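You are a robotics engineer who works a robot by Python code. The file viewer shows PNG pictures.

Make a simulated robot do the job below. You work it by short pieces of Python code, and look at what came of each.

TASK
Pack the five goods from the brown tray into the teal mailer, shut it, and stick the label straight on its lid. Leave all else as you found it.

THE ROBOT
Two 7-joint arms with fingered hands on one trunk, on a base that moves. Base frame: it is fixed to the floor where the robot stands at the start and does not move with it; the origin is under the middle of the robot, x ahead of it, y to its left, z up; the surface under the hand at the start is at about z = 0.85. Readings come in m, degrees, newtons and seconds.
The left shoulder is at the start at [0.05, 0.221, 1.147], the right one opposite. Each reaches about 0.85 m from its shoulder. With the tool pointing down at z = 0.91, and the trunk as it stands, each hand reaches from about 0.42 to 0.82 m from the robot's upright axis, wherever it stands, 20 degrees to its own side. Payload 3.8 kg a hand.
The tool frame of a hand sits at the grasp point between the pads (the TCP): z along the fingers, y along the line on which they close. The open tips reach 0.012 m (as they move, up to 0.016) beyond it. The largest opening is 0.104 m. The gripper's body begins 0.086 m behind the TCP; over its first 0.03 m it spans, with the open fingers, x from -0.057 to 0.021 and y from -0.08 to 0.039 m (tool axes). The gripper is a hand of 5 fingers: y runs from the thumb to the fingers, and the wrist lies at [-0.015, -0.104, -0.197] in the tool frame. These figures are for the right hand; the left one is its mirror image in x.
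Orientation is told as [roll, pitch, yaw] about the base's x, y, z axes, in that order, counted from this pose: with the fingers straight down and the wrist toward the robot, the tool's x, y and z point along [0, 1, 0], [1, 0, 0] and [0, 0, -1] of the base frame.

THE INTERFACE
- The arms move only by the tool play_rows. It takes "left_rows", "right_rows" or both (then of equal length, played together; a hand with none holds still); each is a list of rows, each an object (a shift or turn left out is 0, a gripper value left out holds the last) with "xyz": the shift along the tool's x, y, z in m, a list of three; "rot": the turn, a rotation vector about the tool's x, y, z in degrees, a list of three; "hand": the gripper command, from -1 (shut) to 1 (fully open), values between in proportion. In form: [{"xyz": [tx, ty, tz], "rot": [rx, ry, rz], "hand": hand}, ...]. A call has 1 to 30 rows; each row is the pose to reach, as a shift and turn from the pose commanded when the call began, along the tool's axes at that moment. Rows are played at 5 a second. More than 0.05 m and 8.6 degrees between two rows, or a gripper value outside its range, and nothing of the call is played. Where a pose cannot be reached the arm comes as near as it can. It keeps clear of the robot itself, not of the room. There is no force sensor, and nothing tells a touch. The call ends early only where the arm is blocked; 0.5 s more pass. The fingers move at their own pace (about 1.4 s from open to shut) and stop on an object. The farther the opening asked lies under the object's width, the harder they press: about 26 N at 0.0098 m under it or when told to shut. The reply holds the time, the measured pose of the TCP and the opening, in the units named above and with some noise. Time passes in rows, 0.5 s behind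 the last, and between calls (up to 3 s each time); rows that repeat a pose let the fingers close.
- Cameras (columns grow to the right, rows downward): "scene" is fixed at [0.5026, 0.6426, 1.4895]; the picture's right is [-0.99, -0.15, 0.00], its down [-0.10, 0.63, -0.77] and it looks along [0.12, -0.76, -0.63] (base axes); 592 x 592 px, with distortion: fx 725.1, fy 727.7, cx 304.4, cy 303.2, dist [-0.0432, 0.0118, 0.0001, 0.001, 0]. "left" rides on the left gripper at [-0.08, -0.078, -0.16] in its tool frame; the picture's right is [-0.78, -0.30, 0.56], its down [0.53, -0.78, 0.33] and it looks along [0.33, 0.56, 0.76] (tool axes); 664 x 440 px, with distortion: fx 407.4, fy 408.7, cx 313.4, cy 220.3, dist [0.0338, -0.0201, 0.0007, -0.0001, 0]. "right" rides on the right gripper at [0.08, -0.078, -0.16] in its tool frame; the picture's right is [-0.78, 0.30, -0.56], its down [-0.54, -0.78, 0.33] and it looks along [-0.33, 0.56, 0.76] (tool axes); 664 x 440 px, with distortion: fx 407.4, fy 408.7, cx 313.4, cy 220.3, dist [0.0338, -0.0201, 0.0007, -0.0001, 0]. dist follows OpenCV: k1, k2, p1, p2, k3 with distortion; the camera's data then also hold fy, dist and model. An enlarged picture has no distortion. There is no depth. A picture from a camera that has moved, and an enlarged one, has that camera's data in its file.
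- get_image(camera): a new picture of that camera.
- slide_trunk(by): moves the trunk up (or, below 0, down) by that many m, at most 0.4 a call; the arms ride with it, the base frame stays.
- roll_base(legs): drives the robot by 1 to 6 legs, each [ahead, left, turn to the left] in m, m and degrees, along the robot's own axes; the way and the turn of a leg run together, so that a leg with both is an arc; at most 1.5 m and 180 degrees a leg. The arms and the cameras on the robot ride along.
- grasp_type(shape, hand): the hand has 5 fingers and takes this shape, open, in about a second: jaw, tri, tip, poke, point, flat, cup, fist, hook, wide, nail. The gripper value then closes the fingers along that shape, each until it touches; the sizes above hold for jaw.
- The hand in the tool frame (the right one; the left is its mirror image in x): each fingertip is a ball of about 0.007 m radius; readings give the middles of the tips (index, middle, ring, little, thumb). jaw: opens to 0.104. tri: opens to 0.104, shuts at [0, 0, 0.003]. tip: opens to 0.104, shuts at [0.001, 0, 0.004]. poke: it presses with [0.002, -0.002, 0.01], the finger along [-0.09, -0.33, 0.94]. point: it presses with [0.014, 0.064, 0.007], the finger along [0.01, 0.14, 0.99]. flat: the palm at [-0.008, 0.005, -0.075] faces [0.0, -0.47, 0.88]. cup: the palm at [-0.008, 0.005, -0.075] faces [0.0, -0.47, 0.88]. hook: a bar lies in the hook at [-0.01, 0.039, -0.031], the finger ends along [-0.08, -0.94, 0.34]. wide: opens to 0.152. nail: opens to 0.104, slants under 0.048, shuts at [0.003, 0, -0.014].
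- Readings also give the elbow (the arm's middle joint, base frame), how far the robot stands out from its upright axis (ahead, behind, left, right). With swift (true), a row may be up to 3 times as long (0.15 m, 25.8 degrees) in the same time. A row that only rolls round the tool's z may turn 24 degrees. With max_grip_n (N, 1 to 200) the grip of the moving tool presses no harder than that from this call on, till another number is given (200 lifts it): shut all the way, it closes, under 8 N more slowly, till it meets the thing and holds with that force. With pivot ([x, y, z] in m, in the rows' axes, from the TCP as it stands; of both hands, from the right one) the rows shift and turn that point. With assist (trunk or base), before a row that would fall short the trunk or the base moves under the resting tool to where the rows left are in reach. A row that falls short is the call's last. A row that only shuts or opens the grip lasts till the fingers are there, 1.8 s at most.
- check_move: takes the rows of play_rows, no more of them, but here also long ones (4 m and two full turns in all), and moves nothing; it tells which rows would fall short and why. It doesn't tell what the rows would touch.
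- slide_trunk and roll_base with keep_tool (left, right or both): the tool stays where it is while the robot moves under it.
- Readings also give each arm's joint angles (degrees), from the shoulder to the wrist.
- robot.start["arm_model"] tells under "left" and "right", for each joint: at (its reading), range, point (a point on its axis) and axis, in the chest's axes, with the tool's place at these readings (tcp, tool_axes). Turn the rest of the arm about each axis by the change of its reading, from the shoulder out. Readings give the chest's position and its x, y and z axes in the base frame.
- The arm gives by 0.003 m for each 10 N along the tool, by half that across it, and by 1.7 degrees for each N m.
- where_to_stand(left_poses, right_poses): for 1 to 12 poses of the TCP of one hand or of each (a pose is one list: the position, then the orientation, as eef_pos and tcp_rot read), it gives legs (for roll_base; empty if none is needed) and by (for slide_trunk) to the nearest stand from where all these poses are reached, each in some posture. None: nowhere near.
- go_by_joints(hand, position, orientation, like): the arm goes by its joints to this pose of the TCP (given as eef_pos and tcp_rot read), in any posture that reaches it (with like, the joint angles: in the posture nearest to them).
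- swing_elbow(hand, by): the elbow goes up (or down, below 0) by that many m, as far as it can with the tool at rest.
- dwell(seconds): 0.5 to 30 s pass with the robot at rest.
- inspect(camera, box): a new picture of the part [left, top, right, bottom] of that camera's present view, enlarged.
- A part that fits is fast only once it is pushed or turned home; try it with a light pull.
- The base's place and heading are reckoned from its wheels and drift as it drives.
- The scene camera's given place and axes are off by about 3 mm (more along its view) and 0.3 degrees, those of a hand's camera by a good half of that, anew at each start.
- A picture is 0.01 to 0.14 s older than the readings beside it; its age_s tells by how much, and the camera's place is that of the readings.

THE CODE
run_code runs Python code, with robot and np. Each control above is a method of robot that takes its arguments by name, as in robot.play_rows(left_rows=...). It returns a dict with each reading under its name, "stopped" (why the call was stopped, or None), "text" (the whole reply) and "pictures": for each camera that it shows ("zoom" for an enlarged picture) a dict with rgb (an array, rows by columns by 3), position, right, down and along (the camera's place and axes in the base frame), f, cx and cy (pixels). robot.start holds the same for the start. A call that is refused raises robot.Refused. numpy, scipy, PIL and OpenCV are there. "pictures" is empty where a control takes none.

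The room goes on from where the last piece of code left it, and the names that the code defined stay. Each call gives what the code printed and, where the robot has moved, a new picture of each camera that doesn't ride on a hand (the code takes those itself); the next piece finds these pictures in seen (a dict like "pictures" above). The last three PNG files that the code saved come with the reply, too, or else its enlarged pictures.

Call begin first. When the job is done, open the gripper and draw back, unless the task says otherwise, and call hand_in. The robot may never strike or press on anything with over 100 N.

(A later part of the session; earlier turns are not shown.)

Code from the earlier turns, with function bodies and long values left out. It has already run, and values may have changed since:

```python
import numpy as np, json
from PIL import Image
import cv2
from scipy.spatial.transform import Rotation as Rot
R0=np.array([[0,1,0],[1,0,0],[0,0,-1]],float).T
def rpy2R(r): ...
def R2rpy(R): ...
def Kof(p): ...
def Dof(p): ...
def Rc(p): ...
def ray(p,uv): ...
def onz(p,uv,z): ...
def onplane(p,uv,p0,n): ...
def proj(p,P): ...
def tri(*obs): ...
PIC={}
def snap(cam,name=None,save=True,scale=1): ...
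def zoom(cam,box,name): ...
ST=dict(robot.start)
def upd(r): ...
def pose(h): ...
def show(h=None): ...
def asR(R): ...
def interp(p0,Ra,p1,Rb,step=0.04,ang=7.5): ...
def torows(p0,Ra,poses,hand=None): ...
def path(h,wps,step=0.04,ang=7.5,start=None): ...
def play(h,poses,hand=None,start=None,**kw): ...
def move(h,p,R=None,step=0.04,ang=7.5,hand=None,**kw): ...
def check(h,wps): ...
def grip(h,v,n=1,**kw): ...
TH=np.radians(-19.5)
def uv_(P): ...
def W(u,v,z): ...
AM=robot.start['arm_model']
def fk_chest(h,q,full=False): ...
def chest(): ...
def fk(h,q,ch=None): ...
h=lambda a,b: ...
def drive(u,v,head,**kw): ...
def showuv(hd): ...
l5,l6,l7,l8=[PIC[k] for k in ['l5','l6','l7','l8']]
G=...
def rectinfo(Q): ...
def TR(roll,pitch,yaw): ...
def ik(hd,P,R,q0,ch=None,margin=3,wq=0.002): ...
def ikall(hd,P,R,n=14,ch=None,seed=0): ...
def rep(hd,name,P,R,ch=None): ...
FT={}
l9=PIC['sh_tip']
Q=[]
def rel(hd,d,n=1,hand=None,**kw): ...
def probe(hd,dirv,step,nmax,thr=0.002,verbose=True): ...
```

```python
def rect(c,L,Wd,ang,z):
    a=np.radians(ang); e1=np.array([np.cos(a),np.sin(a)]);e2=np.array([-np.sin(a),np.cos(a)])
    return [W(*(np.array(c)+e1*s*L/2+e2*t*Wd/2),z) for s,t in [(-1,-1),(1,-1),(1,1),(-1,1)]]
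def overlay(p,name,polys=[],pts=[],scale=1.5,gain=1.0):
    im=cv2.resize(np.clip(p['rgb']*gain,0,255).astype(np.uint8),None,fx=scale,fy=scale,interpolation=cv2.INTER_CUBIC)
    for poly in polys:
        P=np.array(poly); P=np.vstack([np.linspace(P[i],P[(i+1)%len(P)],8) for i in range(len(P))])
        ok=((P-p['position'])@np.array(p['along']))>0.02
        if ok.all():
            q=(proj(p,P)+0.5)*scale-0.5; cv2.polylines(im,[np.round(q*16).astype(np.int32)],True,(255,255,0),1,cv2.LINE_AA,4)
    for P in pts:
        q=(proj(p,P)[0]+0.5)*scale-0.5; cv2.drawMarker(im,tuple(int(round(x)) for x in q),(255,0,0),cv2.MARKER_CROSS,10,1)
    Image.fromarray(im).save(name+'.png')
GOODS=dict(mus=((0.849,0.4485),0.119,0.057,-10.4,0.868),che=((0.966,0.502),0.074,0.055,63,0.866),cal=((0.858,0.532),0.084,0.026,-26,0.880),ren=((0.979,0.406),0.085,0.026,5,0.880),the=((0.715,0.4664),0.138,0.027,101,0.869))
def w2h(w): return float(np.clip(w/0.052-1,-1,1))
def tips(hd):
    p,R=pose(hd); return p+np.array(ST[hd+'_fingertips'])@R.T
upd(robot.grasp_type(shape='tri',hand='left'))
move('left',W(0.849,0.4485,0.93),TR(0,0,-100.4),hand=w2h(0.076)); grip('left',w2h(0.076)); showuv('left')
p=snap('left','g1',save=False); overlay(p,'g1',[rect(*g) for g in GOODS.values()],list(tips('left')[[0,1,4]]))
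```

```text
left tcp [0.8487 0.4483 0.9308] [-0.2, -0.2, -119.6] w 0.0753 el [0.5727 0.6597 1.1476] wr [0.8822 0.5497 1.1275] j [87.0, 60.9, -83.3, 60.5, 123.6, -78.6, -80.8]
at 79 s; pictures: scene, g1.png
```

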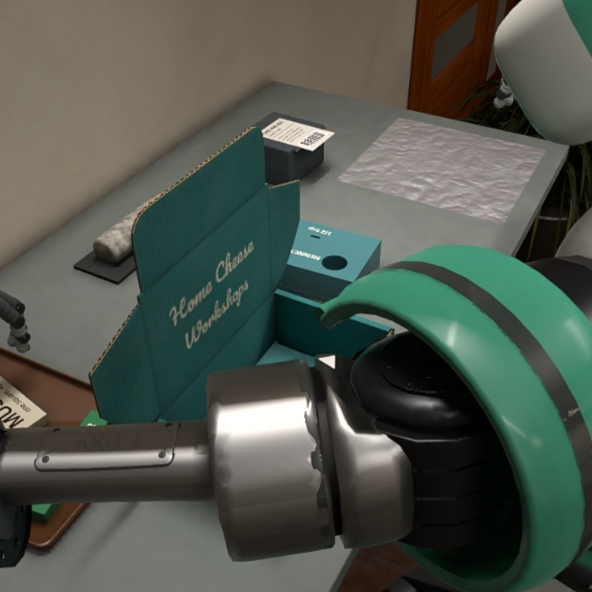

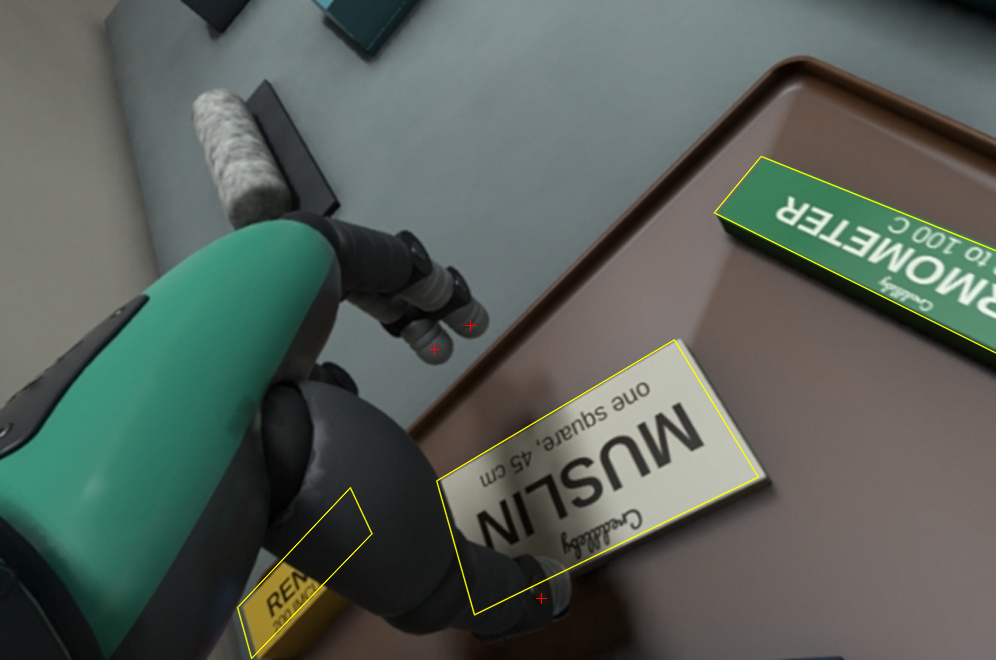

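```python
move('left',W(0.848,0.449,0.885),TR(0,0,-100.4),step=0.02)
move('left',W(0.848,0.449,0.8665),TR(0,0,-100.4),step=0.007); showuv('left')
grip('left',-1,max_grip_n=10); grip('left',-1); showuv('left'); print(ST['left_fingertips'])
rel('left',[0,0,0.03],4); rel('left',[0,0,0.06],3); showuv('left')
p=snap('left','g2',scale=1.5)
```

```text
left tcp [0.8482 0.4499 0.8681] [0.3, 0.0, -120.2] w 0.076 el [0.575  0.6543 1.1324] wr [0.879  0.55   1.0651] j [82.3, 59.3, -86.7, 58.1, 126.3, -72.9, -86.9]
left tcp [0.8481 0.4498 0.8683] [0.3, 0.0, -120.2] w 0.0513 el [0.575  0.6543 1.1324] wr [0.8791 0.5501 1.0659] j [82.3, 59.3, -86.6, 58.1, 126.3, -72.9, -86.8]
[[-0.0094, 0.0321, 0.0035], [0.0091, 0.0317, 0.0045], [0.0251, -0.0073, -0.0632], [0.0369, -0.0069, -0.068], [0.0006, -0.036, 0.0033]]
left tcp [0.8459 0.4489 0.9576] [0.3, 0.0, -120.2] w 0.0513 el [0.5735 0.6609 1.1609] wr [0.8783 0.5496 1.1548] j [89.8, 62.2, -82.5, 62.8, 122.5, -81.0, -78.5]
at 86 s; pictures: scene, g2.png
```

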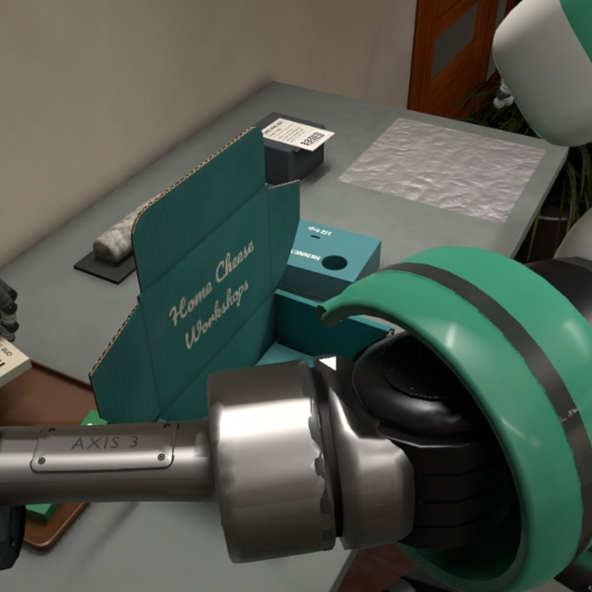

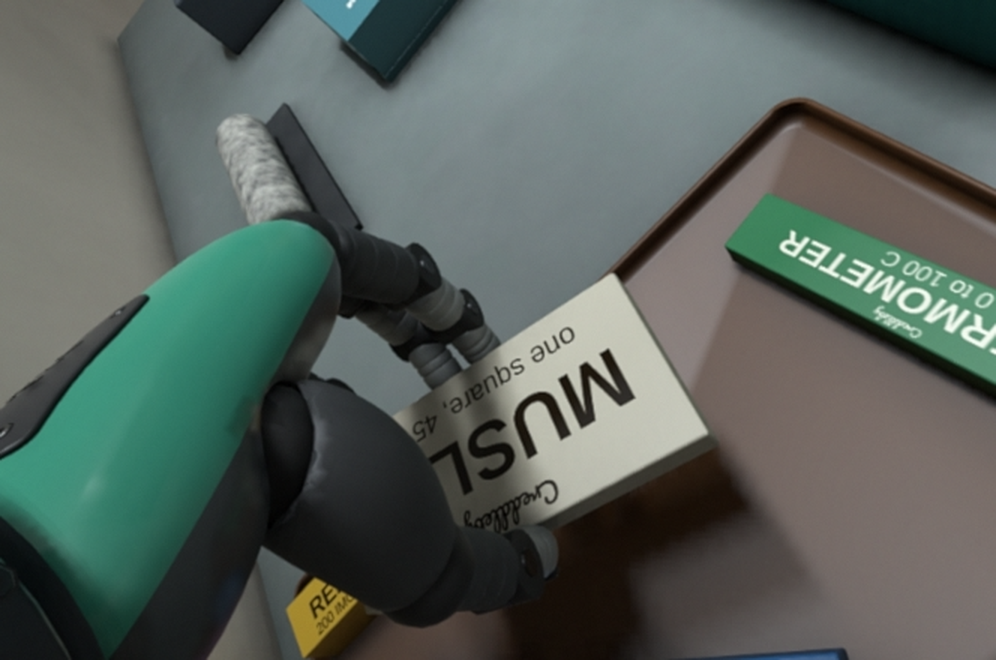

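```python
play('left',path('left',[(W(0.82,0.60,0.99),TR(0,0,-90)),(W(0.70,0.62,0.99),TR(0,0,-85))],step=0.03)); showuv('left')
upd(robot.slide_trunk(by=0.09,keep_tool='left')); showuv('left'); print('shoulder',uv_(fk('left',ST['left_joint angles'])[2][1]))
check('left',[(W(0.54,0.60,0.99),TR(0,0,-85)),(W(0.53,0.45,0.99),TR(0,0,-85)),(W(0.53,0.29,0.99),TR(0,-5,-90)),(W(0.55,0.29,0.87),TR(0,-5,-90))])
move('left',W(0.56,0.60,0.99),TR(0,0,-85),step=0.03); showuv('left')
p=snap('left','b1',scale=1.5)
```

```text
left tcp [0.7019 0.621  0.9908] [0.1, 0.3, -104.8] w 0.0509 el [0.3853 0.7923 1.1809] wr [0.7085 0.727  1.1883] j [90.4, 108.1, -82.6, 100.2, 126.8, -77.8, -71.5]
left tcp [0.7015 0.6212 0.9903] [0.2, 0.3, -104.8] w 0.0509 el [0.3973 0.7971 1.2625] wr [0.7078 0.7251 1.1878] j [84.9, 101.9, -96.6, 95.1, 127.7, -65.3, -80.1]
shoulder [0.3016 0.5173 1.2656]
left hand would fall short: row 3 (row 3: joint 4 at its end (1 is at the shoulder); short by 0.14 m and 6.0 degrees; another posture of the arm reaches the last pose; with assist the robot looks for a place from which the rows are in reach)
left fingertips at the last pose, as now bent (base frame): [[0.598, 0.061, 0.867], [0.615, 0.055, 0.868], [0.636, 0.086, 0.938], [0.648, 0.084, 0.945], [0.629, 0.121, 0.868]]
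left tcp [0.5606 0.6006 0.9899] [0.1, -0.3, -104.5] w 0.0512 el [0.2674 0.8104 1.2868] wr [0.5657 0.7061 1.1869] j [82.4, 127.2, -99.2, 126.3, 122.8, -58.7, -77.0]
at 92 s; pictures: scene, b1.png
```

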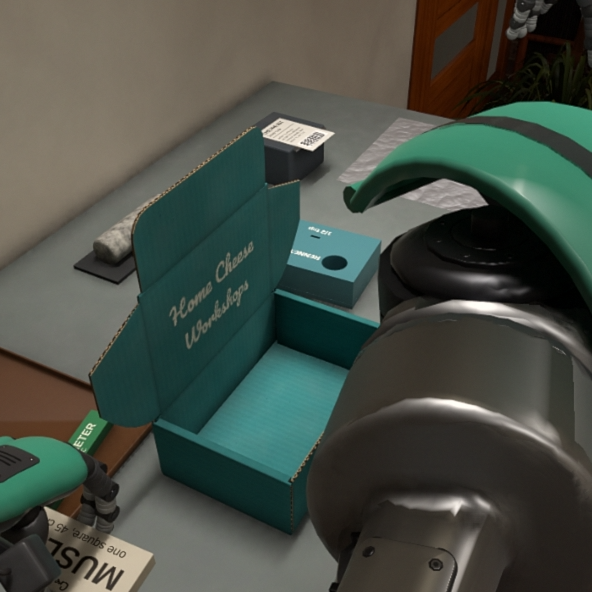

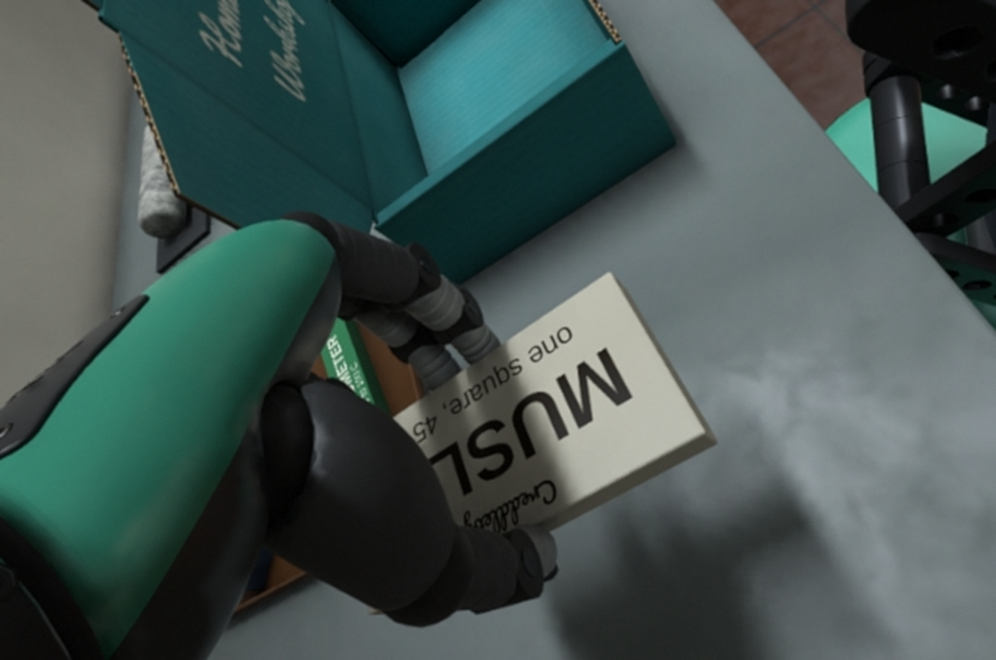

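```python
b1=PIC['b1']
print('FLb',uv_(onz(b1,h(676,143),0.85)),'FLt',uv_(onz(b1,h(623,43),0.9325)),'BLt',uv_(onz(b1,h(377,225),0.9325)))
drive(0.10,0.23,-44.3,keep_tool='left'); showuv('left')
upd(robot.slide_trunk(by=-0.07,keep_tool='left')); showuv('left'); print('shoulder',uv_(fk('left',ST['left_joint angles'])[2][1]))
check('left',[(W(0.53,0.52,0.99),TR(0,0,-85)),(W(0.53,0.42,0.99),TR(0,0,-85)),(W(0.53,0.29,0.99),TR(0,-5,-90)),(W(0.55,0.29,0.87),TR(0,-5,-90))])
p=snap('left','b2',scale=1.5)
```

```text
FLb [0.4639 0.4192 0.85  ] FLt [0.464  0.4182 0.9325] BLt [0.6234 0.4209 0.9325]
base uv [0.1017 0.2334 0.    ] -44.3
left tcp [0.56   0.6026 0.9891] [-0.1, -0.3, -104.4] w 0.0508 el [0.2475 0.7172 1.2701] wr [0.5659 0.7082 1.1866] j [85.1, 113.8, -98.3, 96.1, 130.3, -70.9, -90.1]
left tcp [0.5599 0.6011 0.9911] [0.0, -0.3, -104.4] w 0.0506 el [0.2342 0.7097 1.2103] wr [0.5651 0.7083 1.1871] j [86.9, 119.1, -86.0, 99.8, 130.8, -80.3, -84.1]
shoulder [0.2278 0.4174 1.1899]
every row is in reach
left fingertips at the last pose, as now bent (base frame): [[0.597, 0.062, 0.865], [0.612, 0.057, 0.866], [0.634, 0.087, 0.937], [0.646, 0.085, 0.944], [0.626, 0.123, 0.867]]
at 97 s; pictures: scene, b2.png
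```

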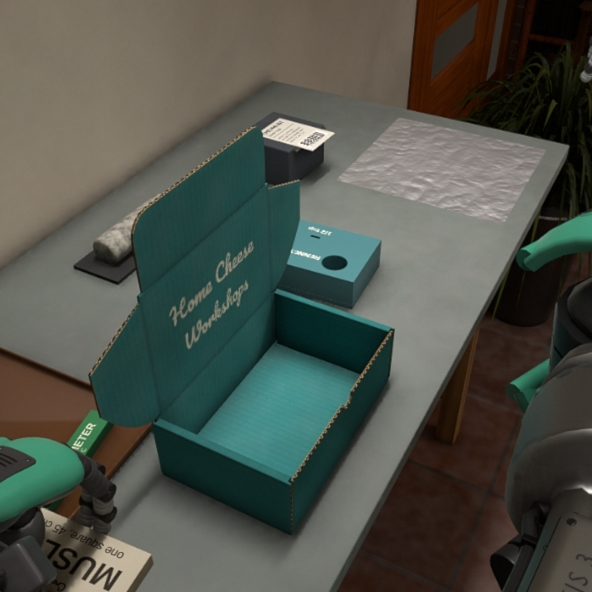

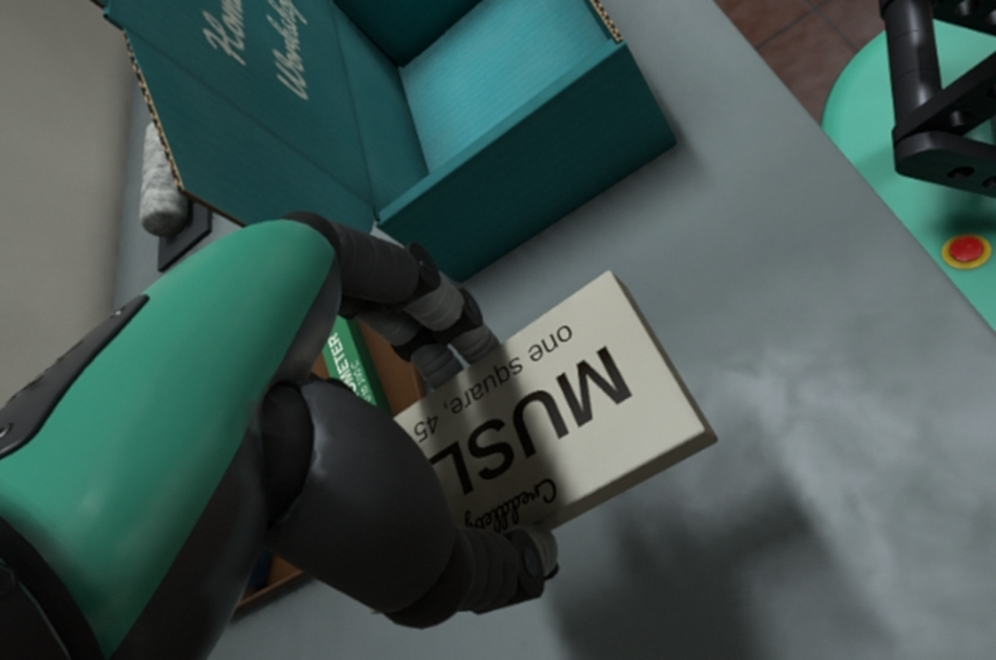

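```python
BOX=dict(u0=0.464,u1=0.6235,v0=0.174,v1=0.419,zt=0.9325)
def boxpolys():
    b=BOX; c=((b['u0']+b['u1'])/2,(b['v0']+b['v1'])/2)
    return [rect(c,b['u1']-b['u0'],b['v1']-b['v0'],0,b['zt']),rect(c,b['u1']-b['u0']-0.006,b['v1']-b['v0']-0.02,0,0.853)]
play('left',path('left',[(W(0.535,0.54,0.99),TR(0,-5,-88)),(W(0.535,0.42,0.99),TR(0,-8,-90)),(W(0.54,0.295,0.99),TR(0,-8,-90)),(W(0.543,0.295,0.93),TR(0,-8,-90))],step=0.025)); showuv('left')
p=snap('left','b3',save=False); overlay(p,'b3',boxpolys(),gain=1.3)
```

```text
left tcp [0.5412 0.2956 0.9294] [7.6, -0.1, -109.4] w 0.0507 el [0.3605 0.6771 1.1898] wr [0.5301 0.4001 1.1257] j [72.7, 93.0, -80.2, 131.7, 95.9, -43.7, -35.0]
at 101 s; pictures: scene, b3.png
```

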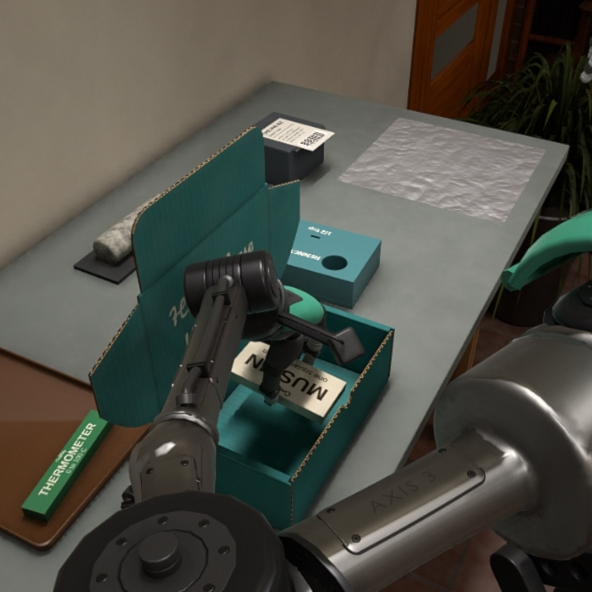

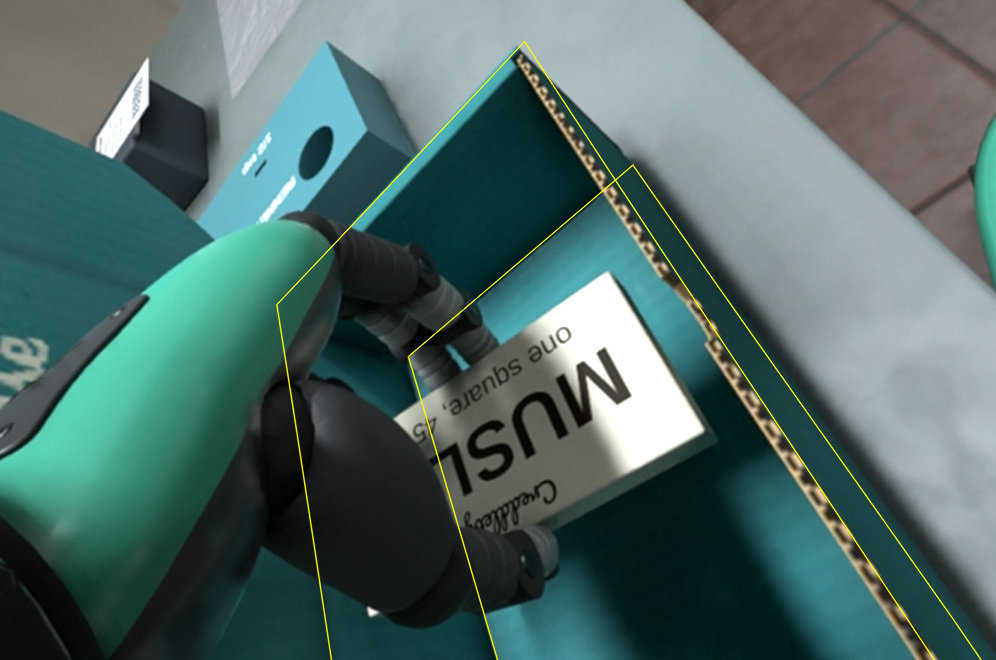

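```python
play('left',path('left',[(W(0.553,0.295,0.895),TR(0,-5,-90)),(W(0.555,0.295,0.872),TR(0,-3,-90))],step=0.012)); showuv('left')
probe('left',[0,0,-1],0.002,3,thr=0.0015)
grip('left',w2h(0.068)); showuv('left')
p=snap('left','b4',scale=1.5)
rel('left',[0,0,0.03],3)
move('left',W(0.54,0.30,0.99),TR(0,-8,-90),step=0.025); showuv('left')
p=snap('left','b5',save=False); overlay(p,'b5',boxpolys()+[rect((0.555,0.296),0.119,0.057,0,0.867)],gain=1.2)
```

```text
left tcp [0.5558 0.2958 0.8725] [3.4, 0.0, -109.4] w 0.0507 el [0.3908 0.6589 1.1704] wr [0.56   0.3995 1.0688] j [67.6, 86.4, -83.3, 122.0, 98.5, -40.4, -41.2]
[(np.float64(0.869), np.float64(-0.0015)), (np.float64(0.8685), np.float64(-0.0)), (np.float64(0.8665), np.float64(-0.0))] [[-8, 32, 4], [9, 32, 4], [26, -4, -65], [38, -6, -71], [-2, -37, 3]]
left tcp [0.5576 0.2944 0.8662] [3.6, 0.1, -109.4] w 0.0695 el [0.3899 0.6618 1.173 ] wr [0.5602 0.399  1.0649] j [67.2, 86.0, -83.5, 121.6, 98.1, -39.8, -41.4]
left tcp [0.5384 0.2994 0.9897] [7.6, 0.1, -109.7] w 0.0695 el [0.3519 0.6795 1.197 ] wr [0.5285 0.4046 1.1862] j [75.4, 95.7, -71.3, 133.5, 103.9, -52.1, -34.7]
at 108 s; pictures: scene, b4.png, b5.png
```

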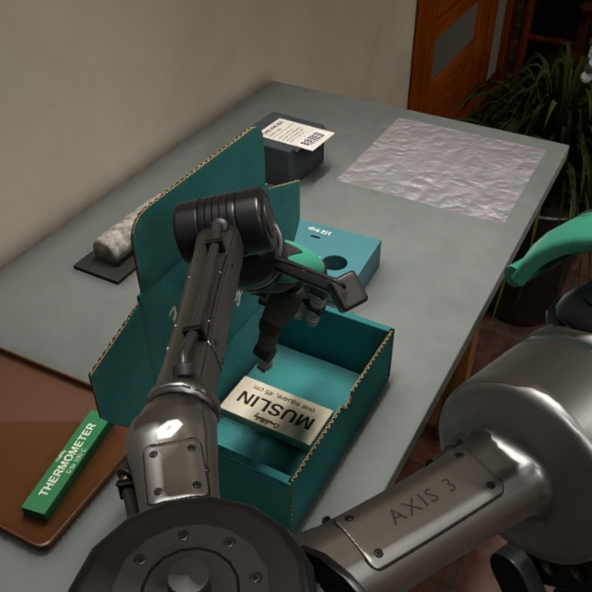

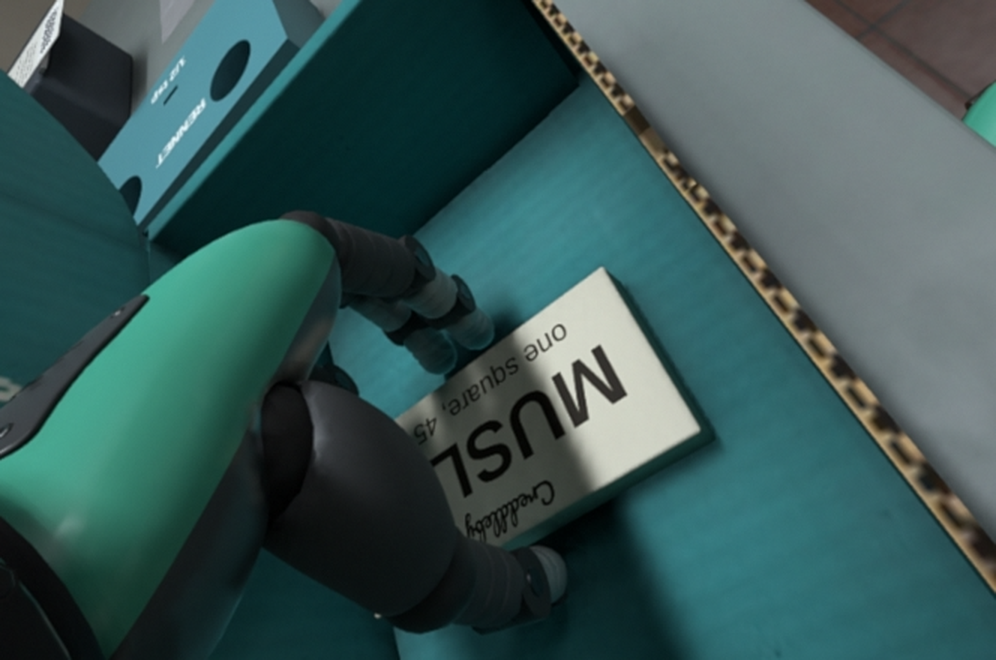

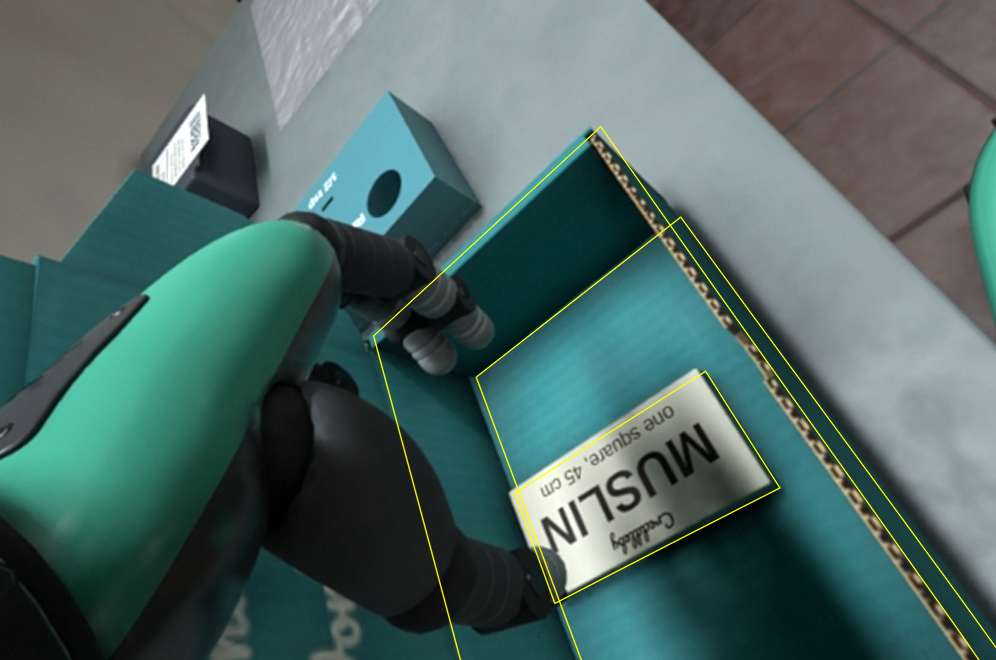

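```python
BOX.update(u0=0.4665,u1=0.626)
def to_tray(stand=(0.195,0.325,-44.3)):
    play('left',path('left',[(W(0.535,0.42,0.99),TR(0,-8,-90)),(W(0.535,0.55,0.99),TR(0,-5,-88)),(W(0.58,0.61,0.99),TR(0,0,-85)),(W(0.68,0.62,0.99),TR(0,0,-85))],step=0.035))
    drive(*stand,keep_tool='left'); showuv('left')
to_tray()
play('left',path('left',[(W(0.80,0.60,0.98),TR(0,0,-95)),(W(0.858,0.532,0.935),TR(0,0,-116))],step=0.03),hand=w2h(0.048)); grip('left',w2h(0.048)); showuv('left')
p=snap('left','g1',save=False); overlay(p,'g1',[rect(*GOODS[k]) for k in ['cal','che','ren','the']],list(tips('left')[[0,1,4]]))
```

```text
base uv [0.1963 0.3233 0.    ] -44.5
left tcp [0.6816 0.6202 0.9891] [0.1, -0.1, -104.6] w 0.07 el [0.3695 0.7981 1.221 ] wr [0.6865 0.7254 1.1869] j [80.1, 112.1, -80.5, 104.9, 130.1, -71.5, -75.3]
left tcp [0.8594 0.5319 0.9332] [0.2, 0.1, -135.5] w 0.0479 el [0.5891 0.6256 1.155 ] wr [0.9162 0.6183 1.1319] j [82.7, 53.4, -75.2, 35.6, 116.8, -98.7, -108.3]
at 118 s; pictures: scene, g1.png
```

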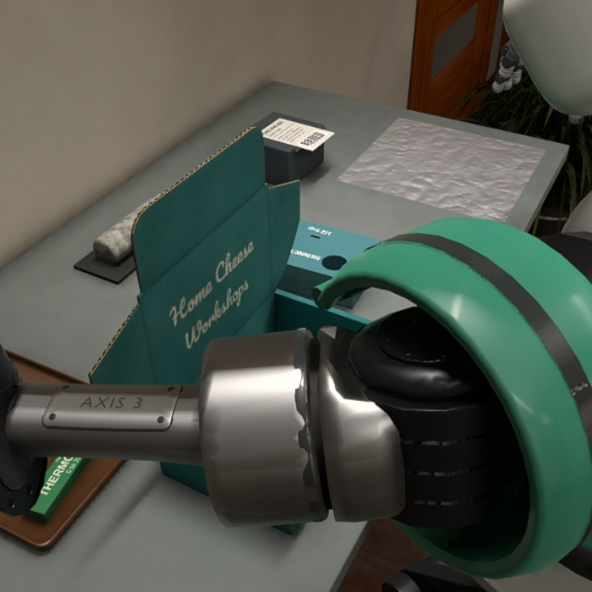

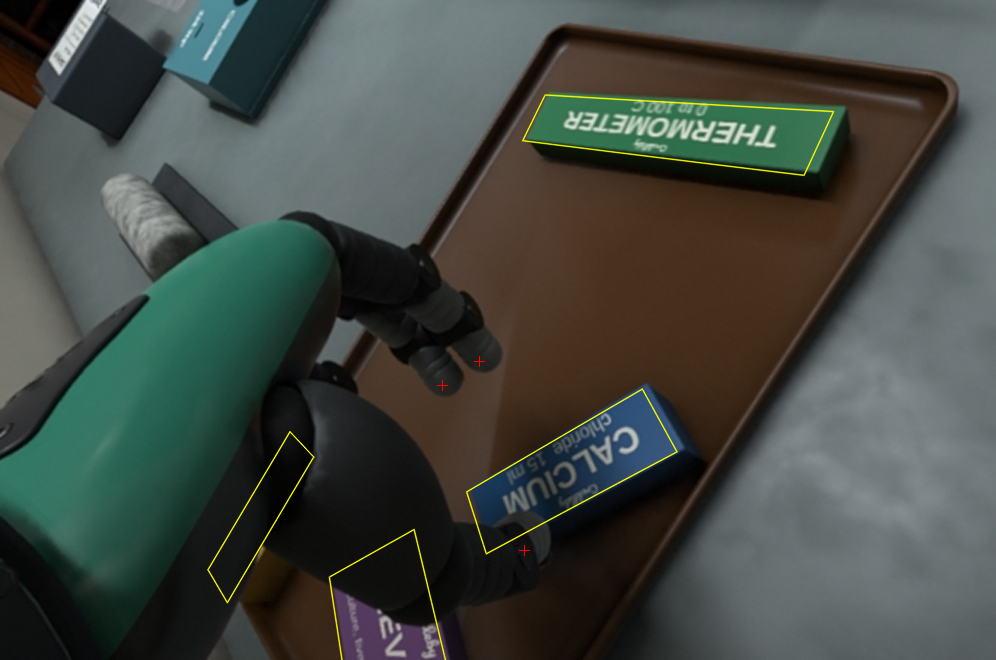

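```python
grip('left',w2h(0.043))
R=TR(0,0,-116.5)
move('left',W(0.8555,0.532,0.895),R,step=0.02); move('left',W(0.8555,0.532,0.875),R,step=0.007); showuv('left')
grip('left',-1,max_grip_n=10); grip('left',-1); showuv('left'); print(ST['left_fingertips'])
rel('left',[0,0,0.03],4); rel('left',[0,0,0.05],2)
p=snap('left','g2',scale=1.5)
```

```text
pos err [-0.002   0.0023 -0.0002]
left tcp [0.8558 0.5315 0.876 ] [0.2, 0.2, -136.0] w 0.0431 el [0.592  0.6075 1.1345] wr [0.9155 0.6175 1.0732] j [77.0, 48.9, -73.9, 28.3, 116.3, -95.6, -114.7]
left tcp [0.8558 0.5315 0.8764] [0.2, 0.2, -136.0] w 0.025 el [0.592  0.6075 1.1345] wr [0.9153 0.6176 1.0733] j [77.0, 48.9, -73.9, 28.3, 116.3, -95.6, -114.6]
[[-0.0086, 0.0177, 0.0038], [0.0091, 0.0186, 0.0048], [0.0252, -0.0065, -0.0644], [0.0348, -0.0078, -0.0679], [0.0003, -0.0205, 0.0022]]
at 125 s; pictures: scene, g2.png
```

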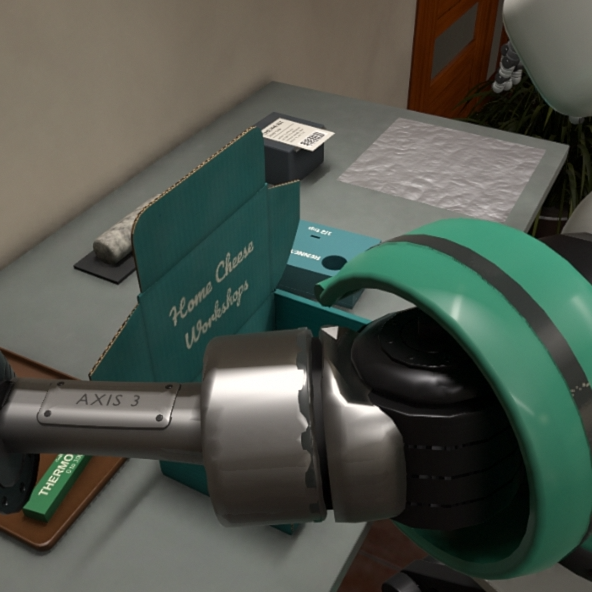

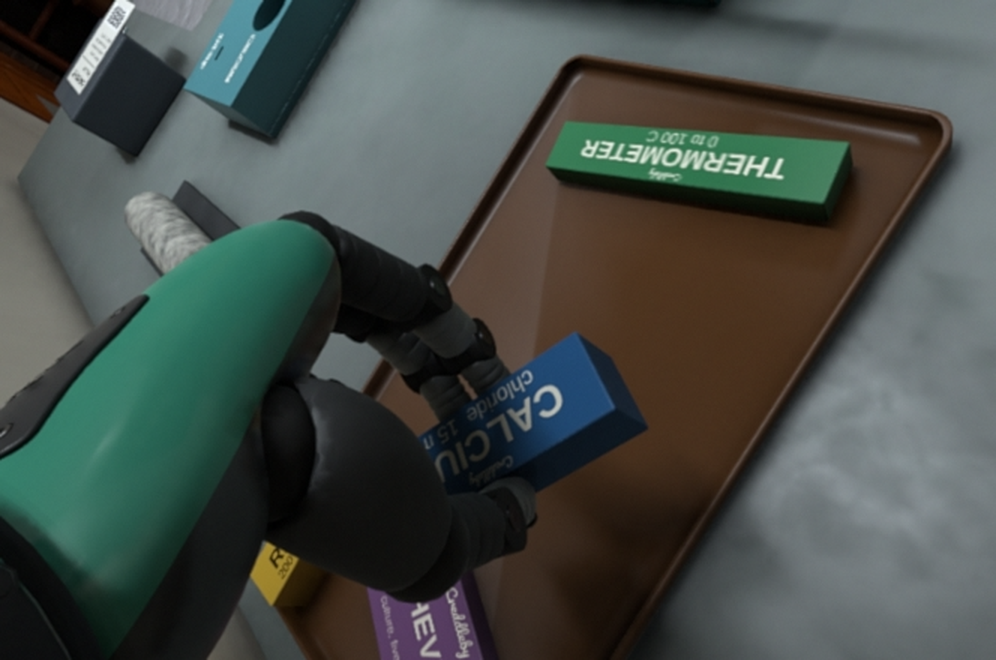

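```python
def to_box(vt,stand=(0.10,0.23,-44.3),z=0.995):
    play('left',path('left',[(W(0.81,0.60,z),TR(0,0,-92)),(W(0.68,0.62,z),TR(0,0,-85))],step=0.03))
    drive(*stand,keep_tool='left')
    play('left',path('left',[(W(0.57,0.61,z),TR(0,0,-85)),(W(0.535,0.54,z),TR(0,-5,-88)),(W(0.535,0.42,z),TR(0,-8,-90)),(W(0.54,vt,z),TR(0,-8,-90))],step=0.03)); showuv('left')
to_box(0.25)
move('left',W(0.548,0.242,0.94),TR(0,-6,-90),step=0.02)
p=snap('left','b3',save=False); overlay(p,'b3',boxpolys()+[rect((0.558,0.296),0.119,0.057,0,0.867)],gain=1.3)
```

```text
base uv [0.0988 0.2302 0.    ] -44.5
left tcp [0.5391 0.2504 0.9955] [8.0, 0.1, -109.4] w 0.0245 el [0.389  0.6555 1.1889] wr [0.5257 0.3556 1.1922] j [74.2, 85.2, -69.1, 131.8, 95.0, -53.9, -23.7]
at 136 s; pictures: scene, b3.png
```

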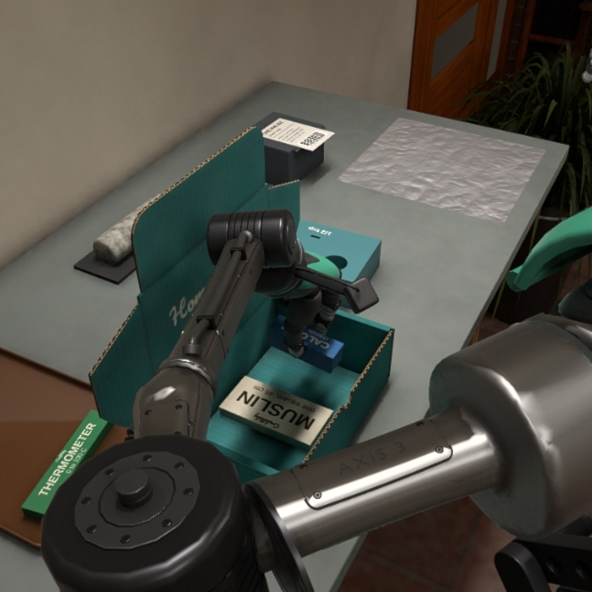

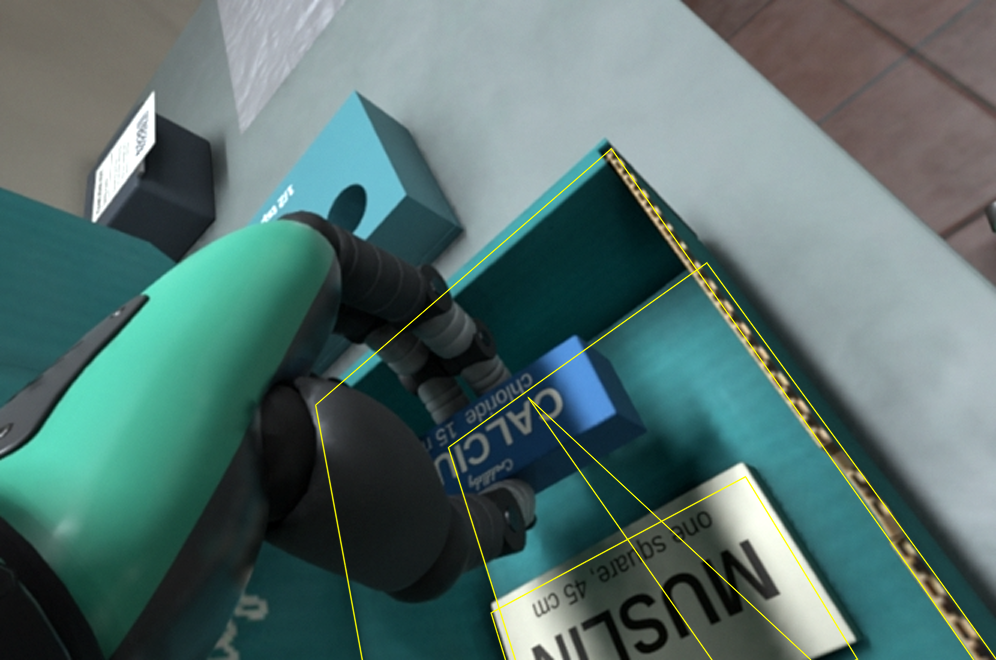

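```python
play('left',path('left',[(W(0.555,0.236,0.905),TR(0,-4,-90)),(W(0.557,0.235,0.881),TR(0,-3,-90))],step=0.012)); showuv('left')
p=snap('left','b4',scale=1.5)
probe('left',[0,0,-1],0.002,4,thr=0.0015)
grip('left',w2h(0.036)); showuv('left')
rel('left',[0,0,0.03],3)
move('left',W(0.54,0.25,0.99),TR(0,-8,-90),step=0.025); showuv('left')
p=snap('left','b5',save=False); overlay(p,'b5',boxpolys()[:1]+[rect((0.558,0.293),0.119,0.057,0,0.867)],gain=1.2)
```

```text
left tcp [0.5569 0.2355 0.8823] [2.9, -0.3, -109.3] w 0.0235 el [0.419  0.6268 1.1522] wr [0.5614 0.3403 1.0798] j [66.7, 75.9, -79.8, 119.2, 90.4, -43.2, -29.5]
[(np.float64(0.8799), np.float64(-0.0004)), (np.float64(0.878), np.float64(-0.0003)), (np.float64(0.875), np.float64(-0.0013)), (np.float64(0.8761), np.float64(0.0018))] [[-8, 17, 3], [9, 17, 3], [25, -4, -65], [37, -6, -71], [0, -21, 3]]
left tcp [0.5573 0.2341 0.8752] [2.9, -0.3, -109.3] w 0.0376 el [0.4196 0.6273 1.152 ] wr [0.5602 0.3398 1.0722] j [65.9, 75.5, -80.2, 118.8, 89.6, -42.2, -29.7]
left tcp [0.5414 0.2512 0.9907] [7.8, 0.2, -109.1] w 0.037 el [0.3934 0.6537 1.1892] wr [0.5276 0.3533 1.1893] j [74.1, 84.7, -69.9, 131.3, 94.2, -53.6, -23.3]
at 143 s; pictures: scene, b4.png, b5.png
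```

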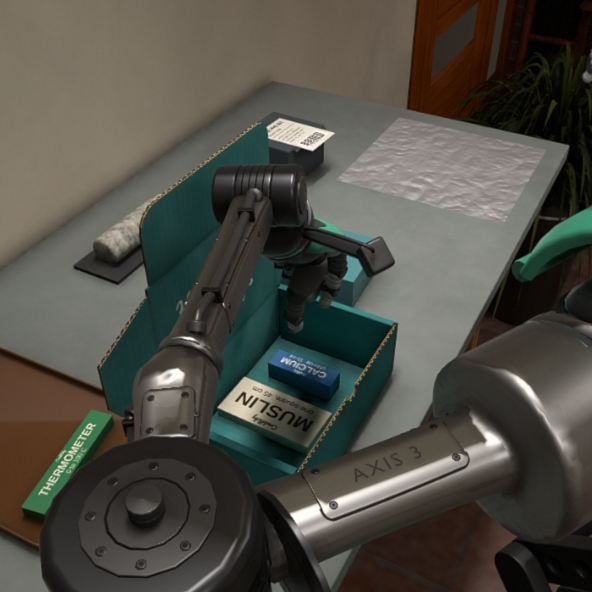

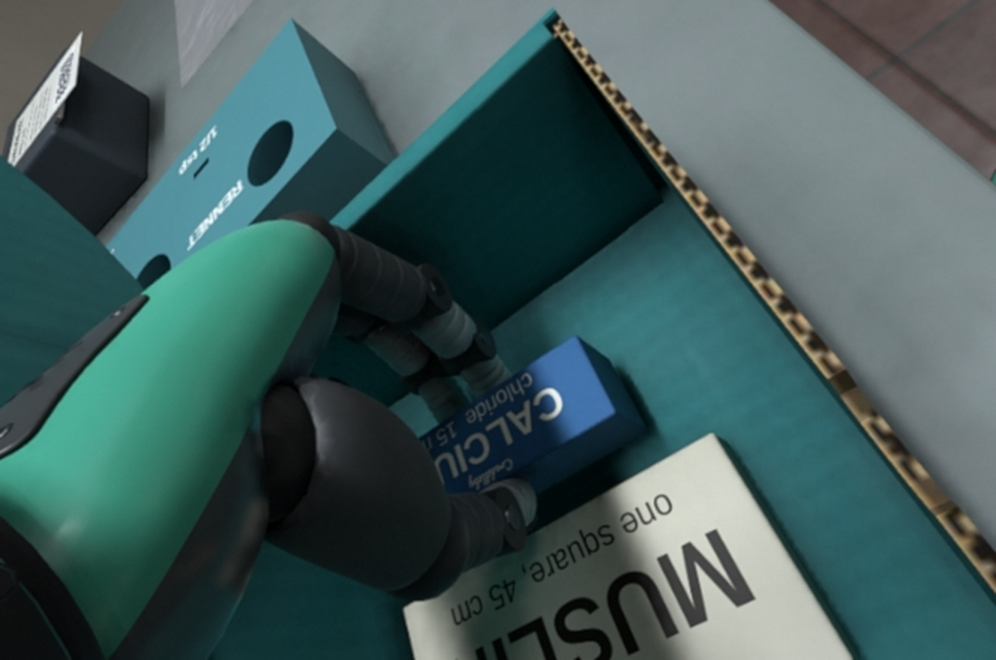

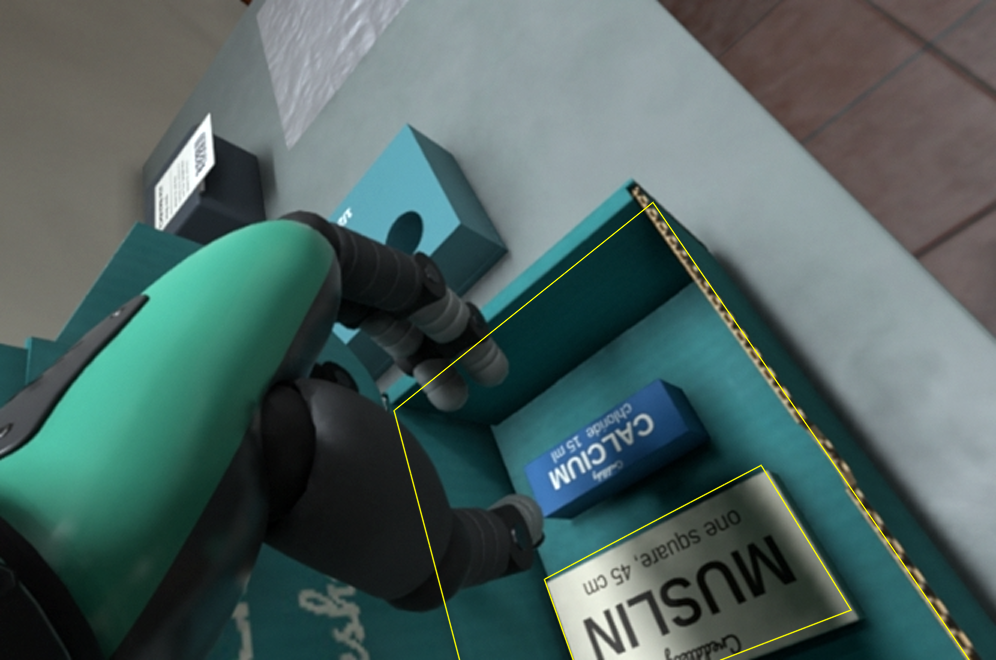

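```python
BOX.update(v0=0.162,v1=0.407)
to_tray((0.20,0.33,-44.3))
R=TR(0,-18,-85)
check('left',[(W(0.82,0.58,0.98),TR(0,-10,-85)),(W(0.93,0.46,0.96),R),(W(0.974,0.406,0.93),R),(W(0.974,0.406,0.876),R)])
play('left',path('left',[(W(0.82,0.58,0.98),TR(0,-10,-85)),(W(0.93,0.48,0.97),R)],step=0.03),hand=w2h(0.042)); showuv('left')
p=snap('left','g0',save=False); overlay(p,'g0',[rect(*GOODS[k]) for k in ['che','ren']],list(tips('left')[[0,1,4]]))
```

```text
base uv [0.2026 0.3289 0.    ] -44.5
left tcp [0.684  0.6181 0.99  ] [0.0, 0.1, -105.0] w 0.037 el [0.3733 0.8028 1.2239] wr [0.6895 0.7242 1.1886] j [80.3, 112.1, -81.2, 106.7, 129.4, -70.5, -74.1]
every row is in reach
left fingertips at the last pose, as now bent (base frame): [[1.041, 0.036, 0.871], [1.057, 0.032, 0.876], [1.062, 0.065, 0.936], [1.07, 0.064, 0.946], [1.061, 0.083, 0.873]]
left tcp [0.9289 0.4815 0.9678] [17.8, -1.5, -104.7] w 0.0413 el [0.5599 0.69   1.171 ] wr [0.8728 0.5875 1.1587] j [80.4, 66.1, -75.9, 65.2, 115.2, -57.9, -77.2]
at 153 s; pictures: scene, g0.png
```

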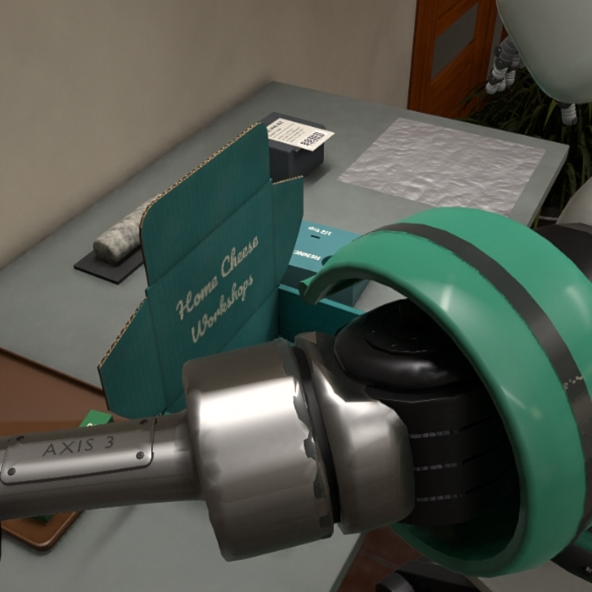

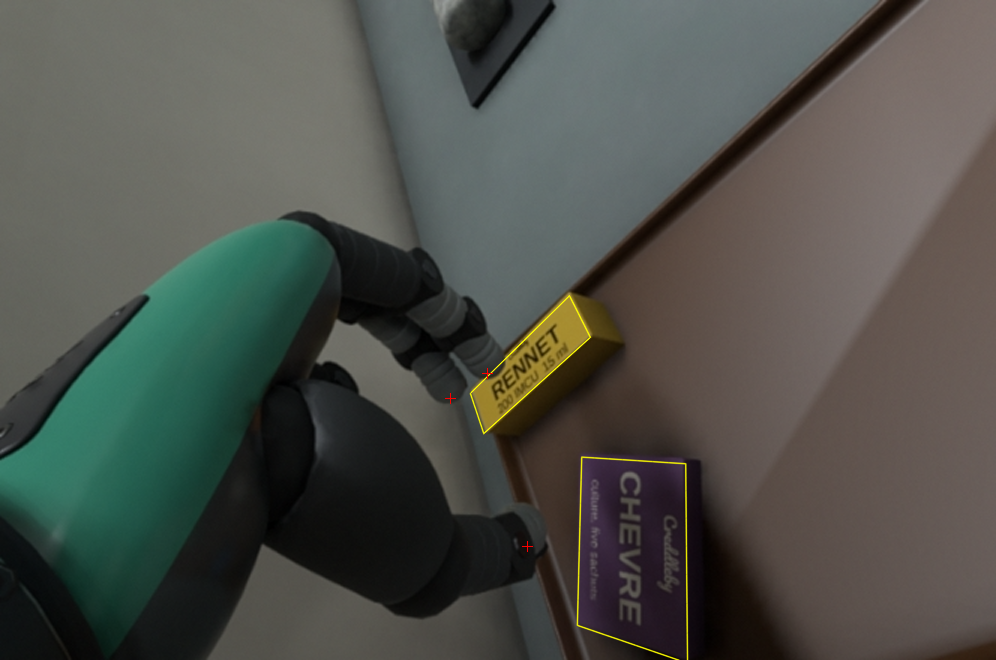

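```python
R=TR(0,-18,-85.5)
move('left',W(0.974,0.4055,0.93),R,step=0.02); showuv('left')
move('left',W(0.975,0.4055,0.895),R,step=0.015); move('left',W(0.975,0.4055,0.877),R,step=0.007); showuv('left')
p=snap('left','g1',scale=1.5)
grip('left',-1,max_grip_n=10); grip('left',-1); showuv('left'); print(ST['left_fingertips'])
rel('left',[0,0,0.03],4); rel('left',W(-0.02,0.02,0.05),2); showuv('left')
p=snap('left','g2',scale=1.5)
```

```text
left tcp [0.9737 0.4042 0.932 ] [18.0, -1.4, -105.2] w 0.0413 el [0.6045 0.5973 1.1552] wr [0.9181 0.5101 1.1221] j [80.3, 45.8, -74.7, 42.6, 112.7, -57.3, -82.1]
left tcp [0.9745 0.4044 0.8781] [18.0, -1.4, -105.2] w 0.0413 el [0.601  0.5752 1.1267] wr [0.9187 0.5102 1.0667] j [74.9, 41.0, -71.8, 34.6, 114.1, -54.9, -89.3]
left tcp [0.9747 0.4045 0.8784] [18.1, -1.4, -105.2] w 0.027 el [0.6005 0.5767 1.1302] wr [0.9186 0.5111 1.0668] j [74.9, 41.1, -71.8, 34.6, 114.1, -54.9, -89.3]
[[-0.0088, 0.0211, 0.0039], [0.0088, 0.019, 0.0035], [0.0242, -0.0056, -0.0636], [0.036, -0.0068, -0.0691], [-0.0002, -0.0195, 0.0022]]
left tcp [0.9563 0.4247 0.9588] [18.0, -1.4, -105.2] w 0.0262 el [0.5897 0.6346 1.1647] wr [0.8995 0.5301 1.1482] j [80.3, 54.1, -74.3, 54.4, 111.3, -57.6, -77.0]
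at 161 s; pictures: scene, g1.png, g2.png
```

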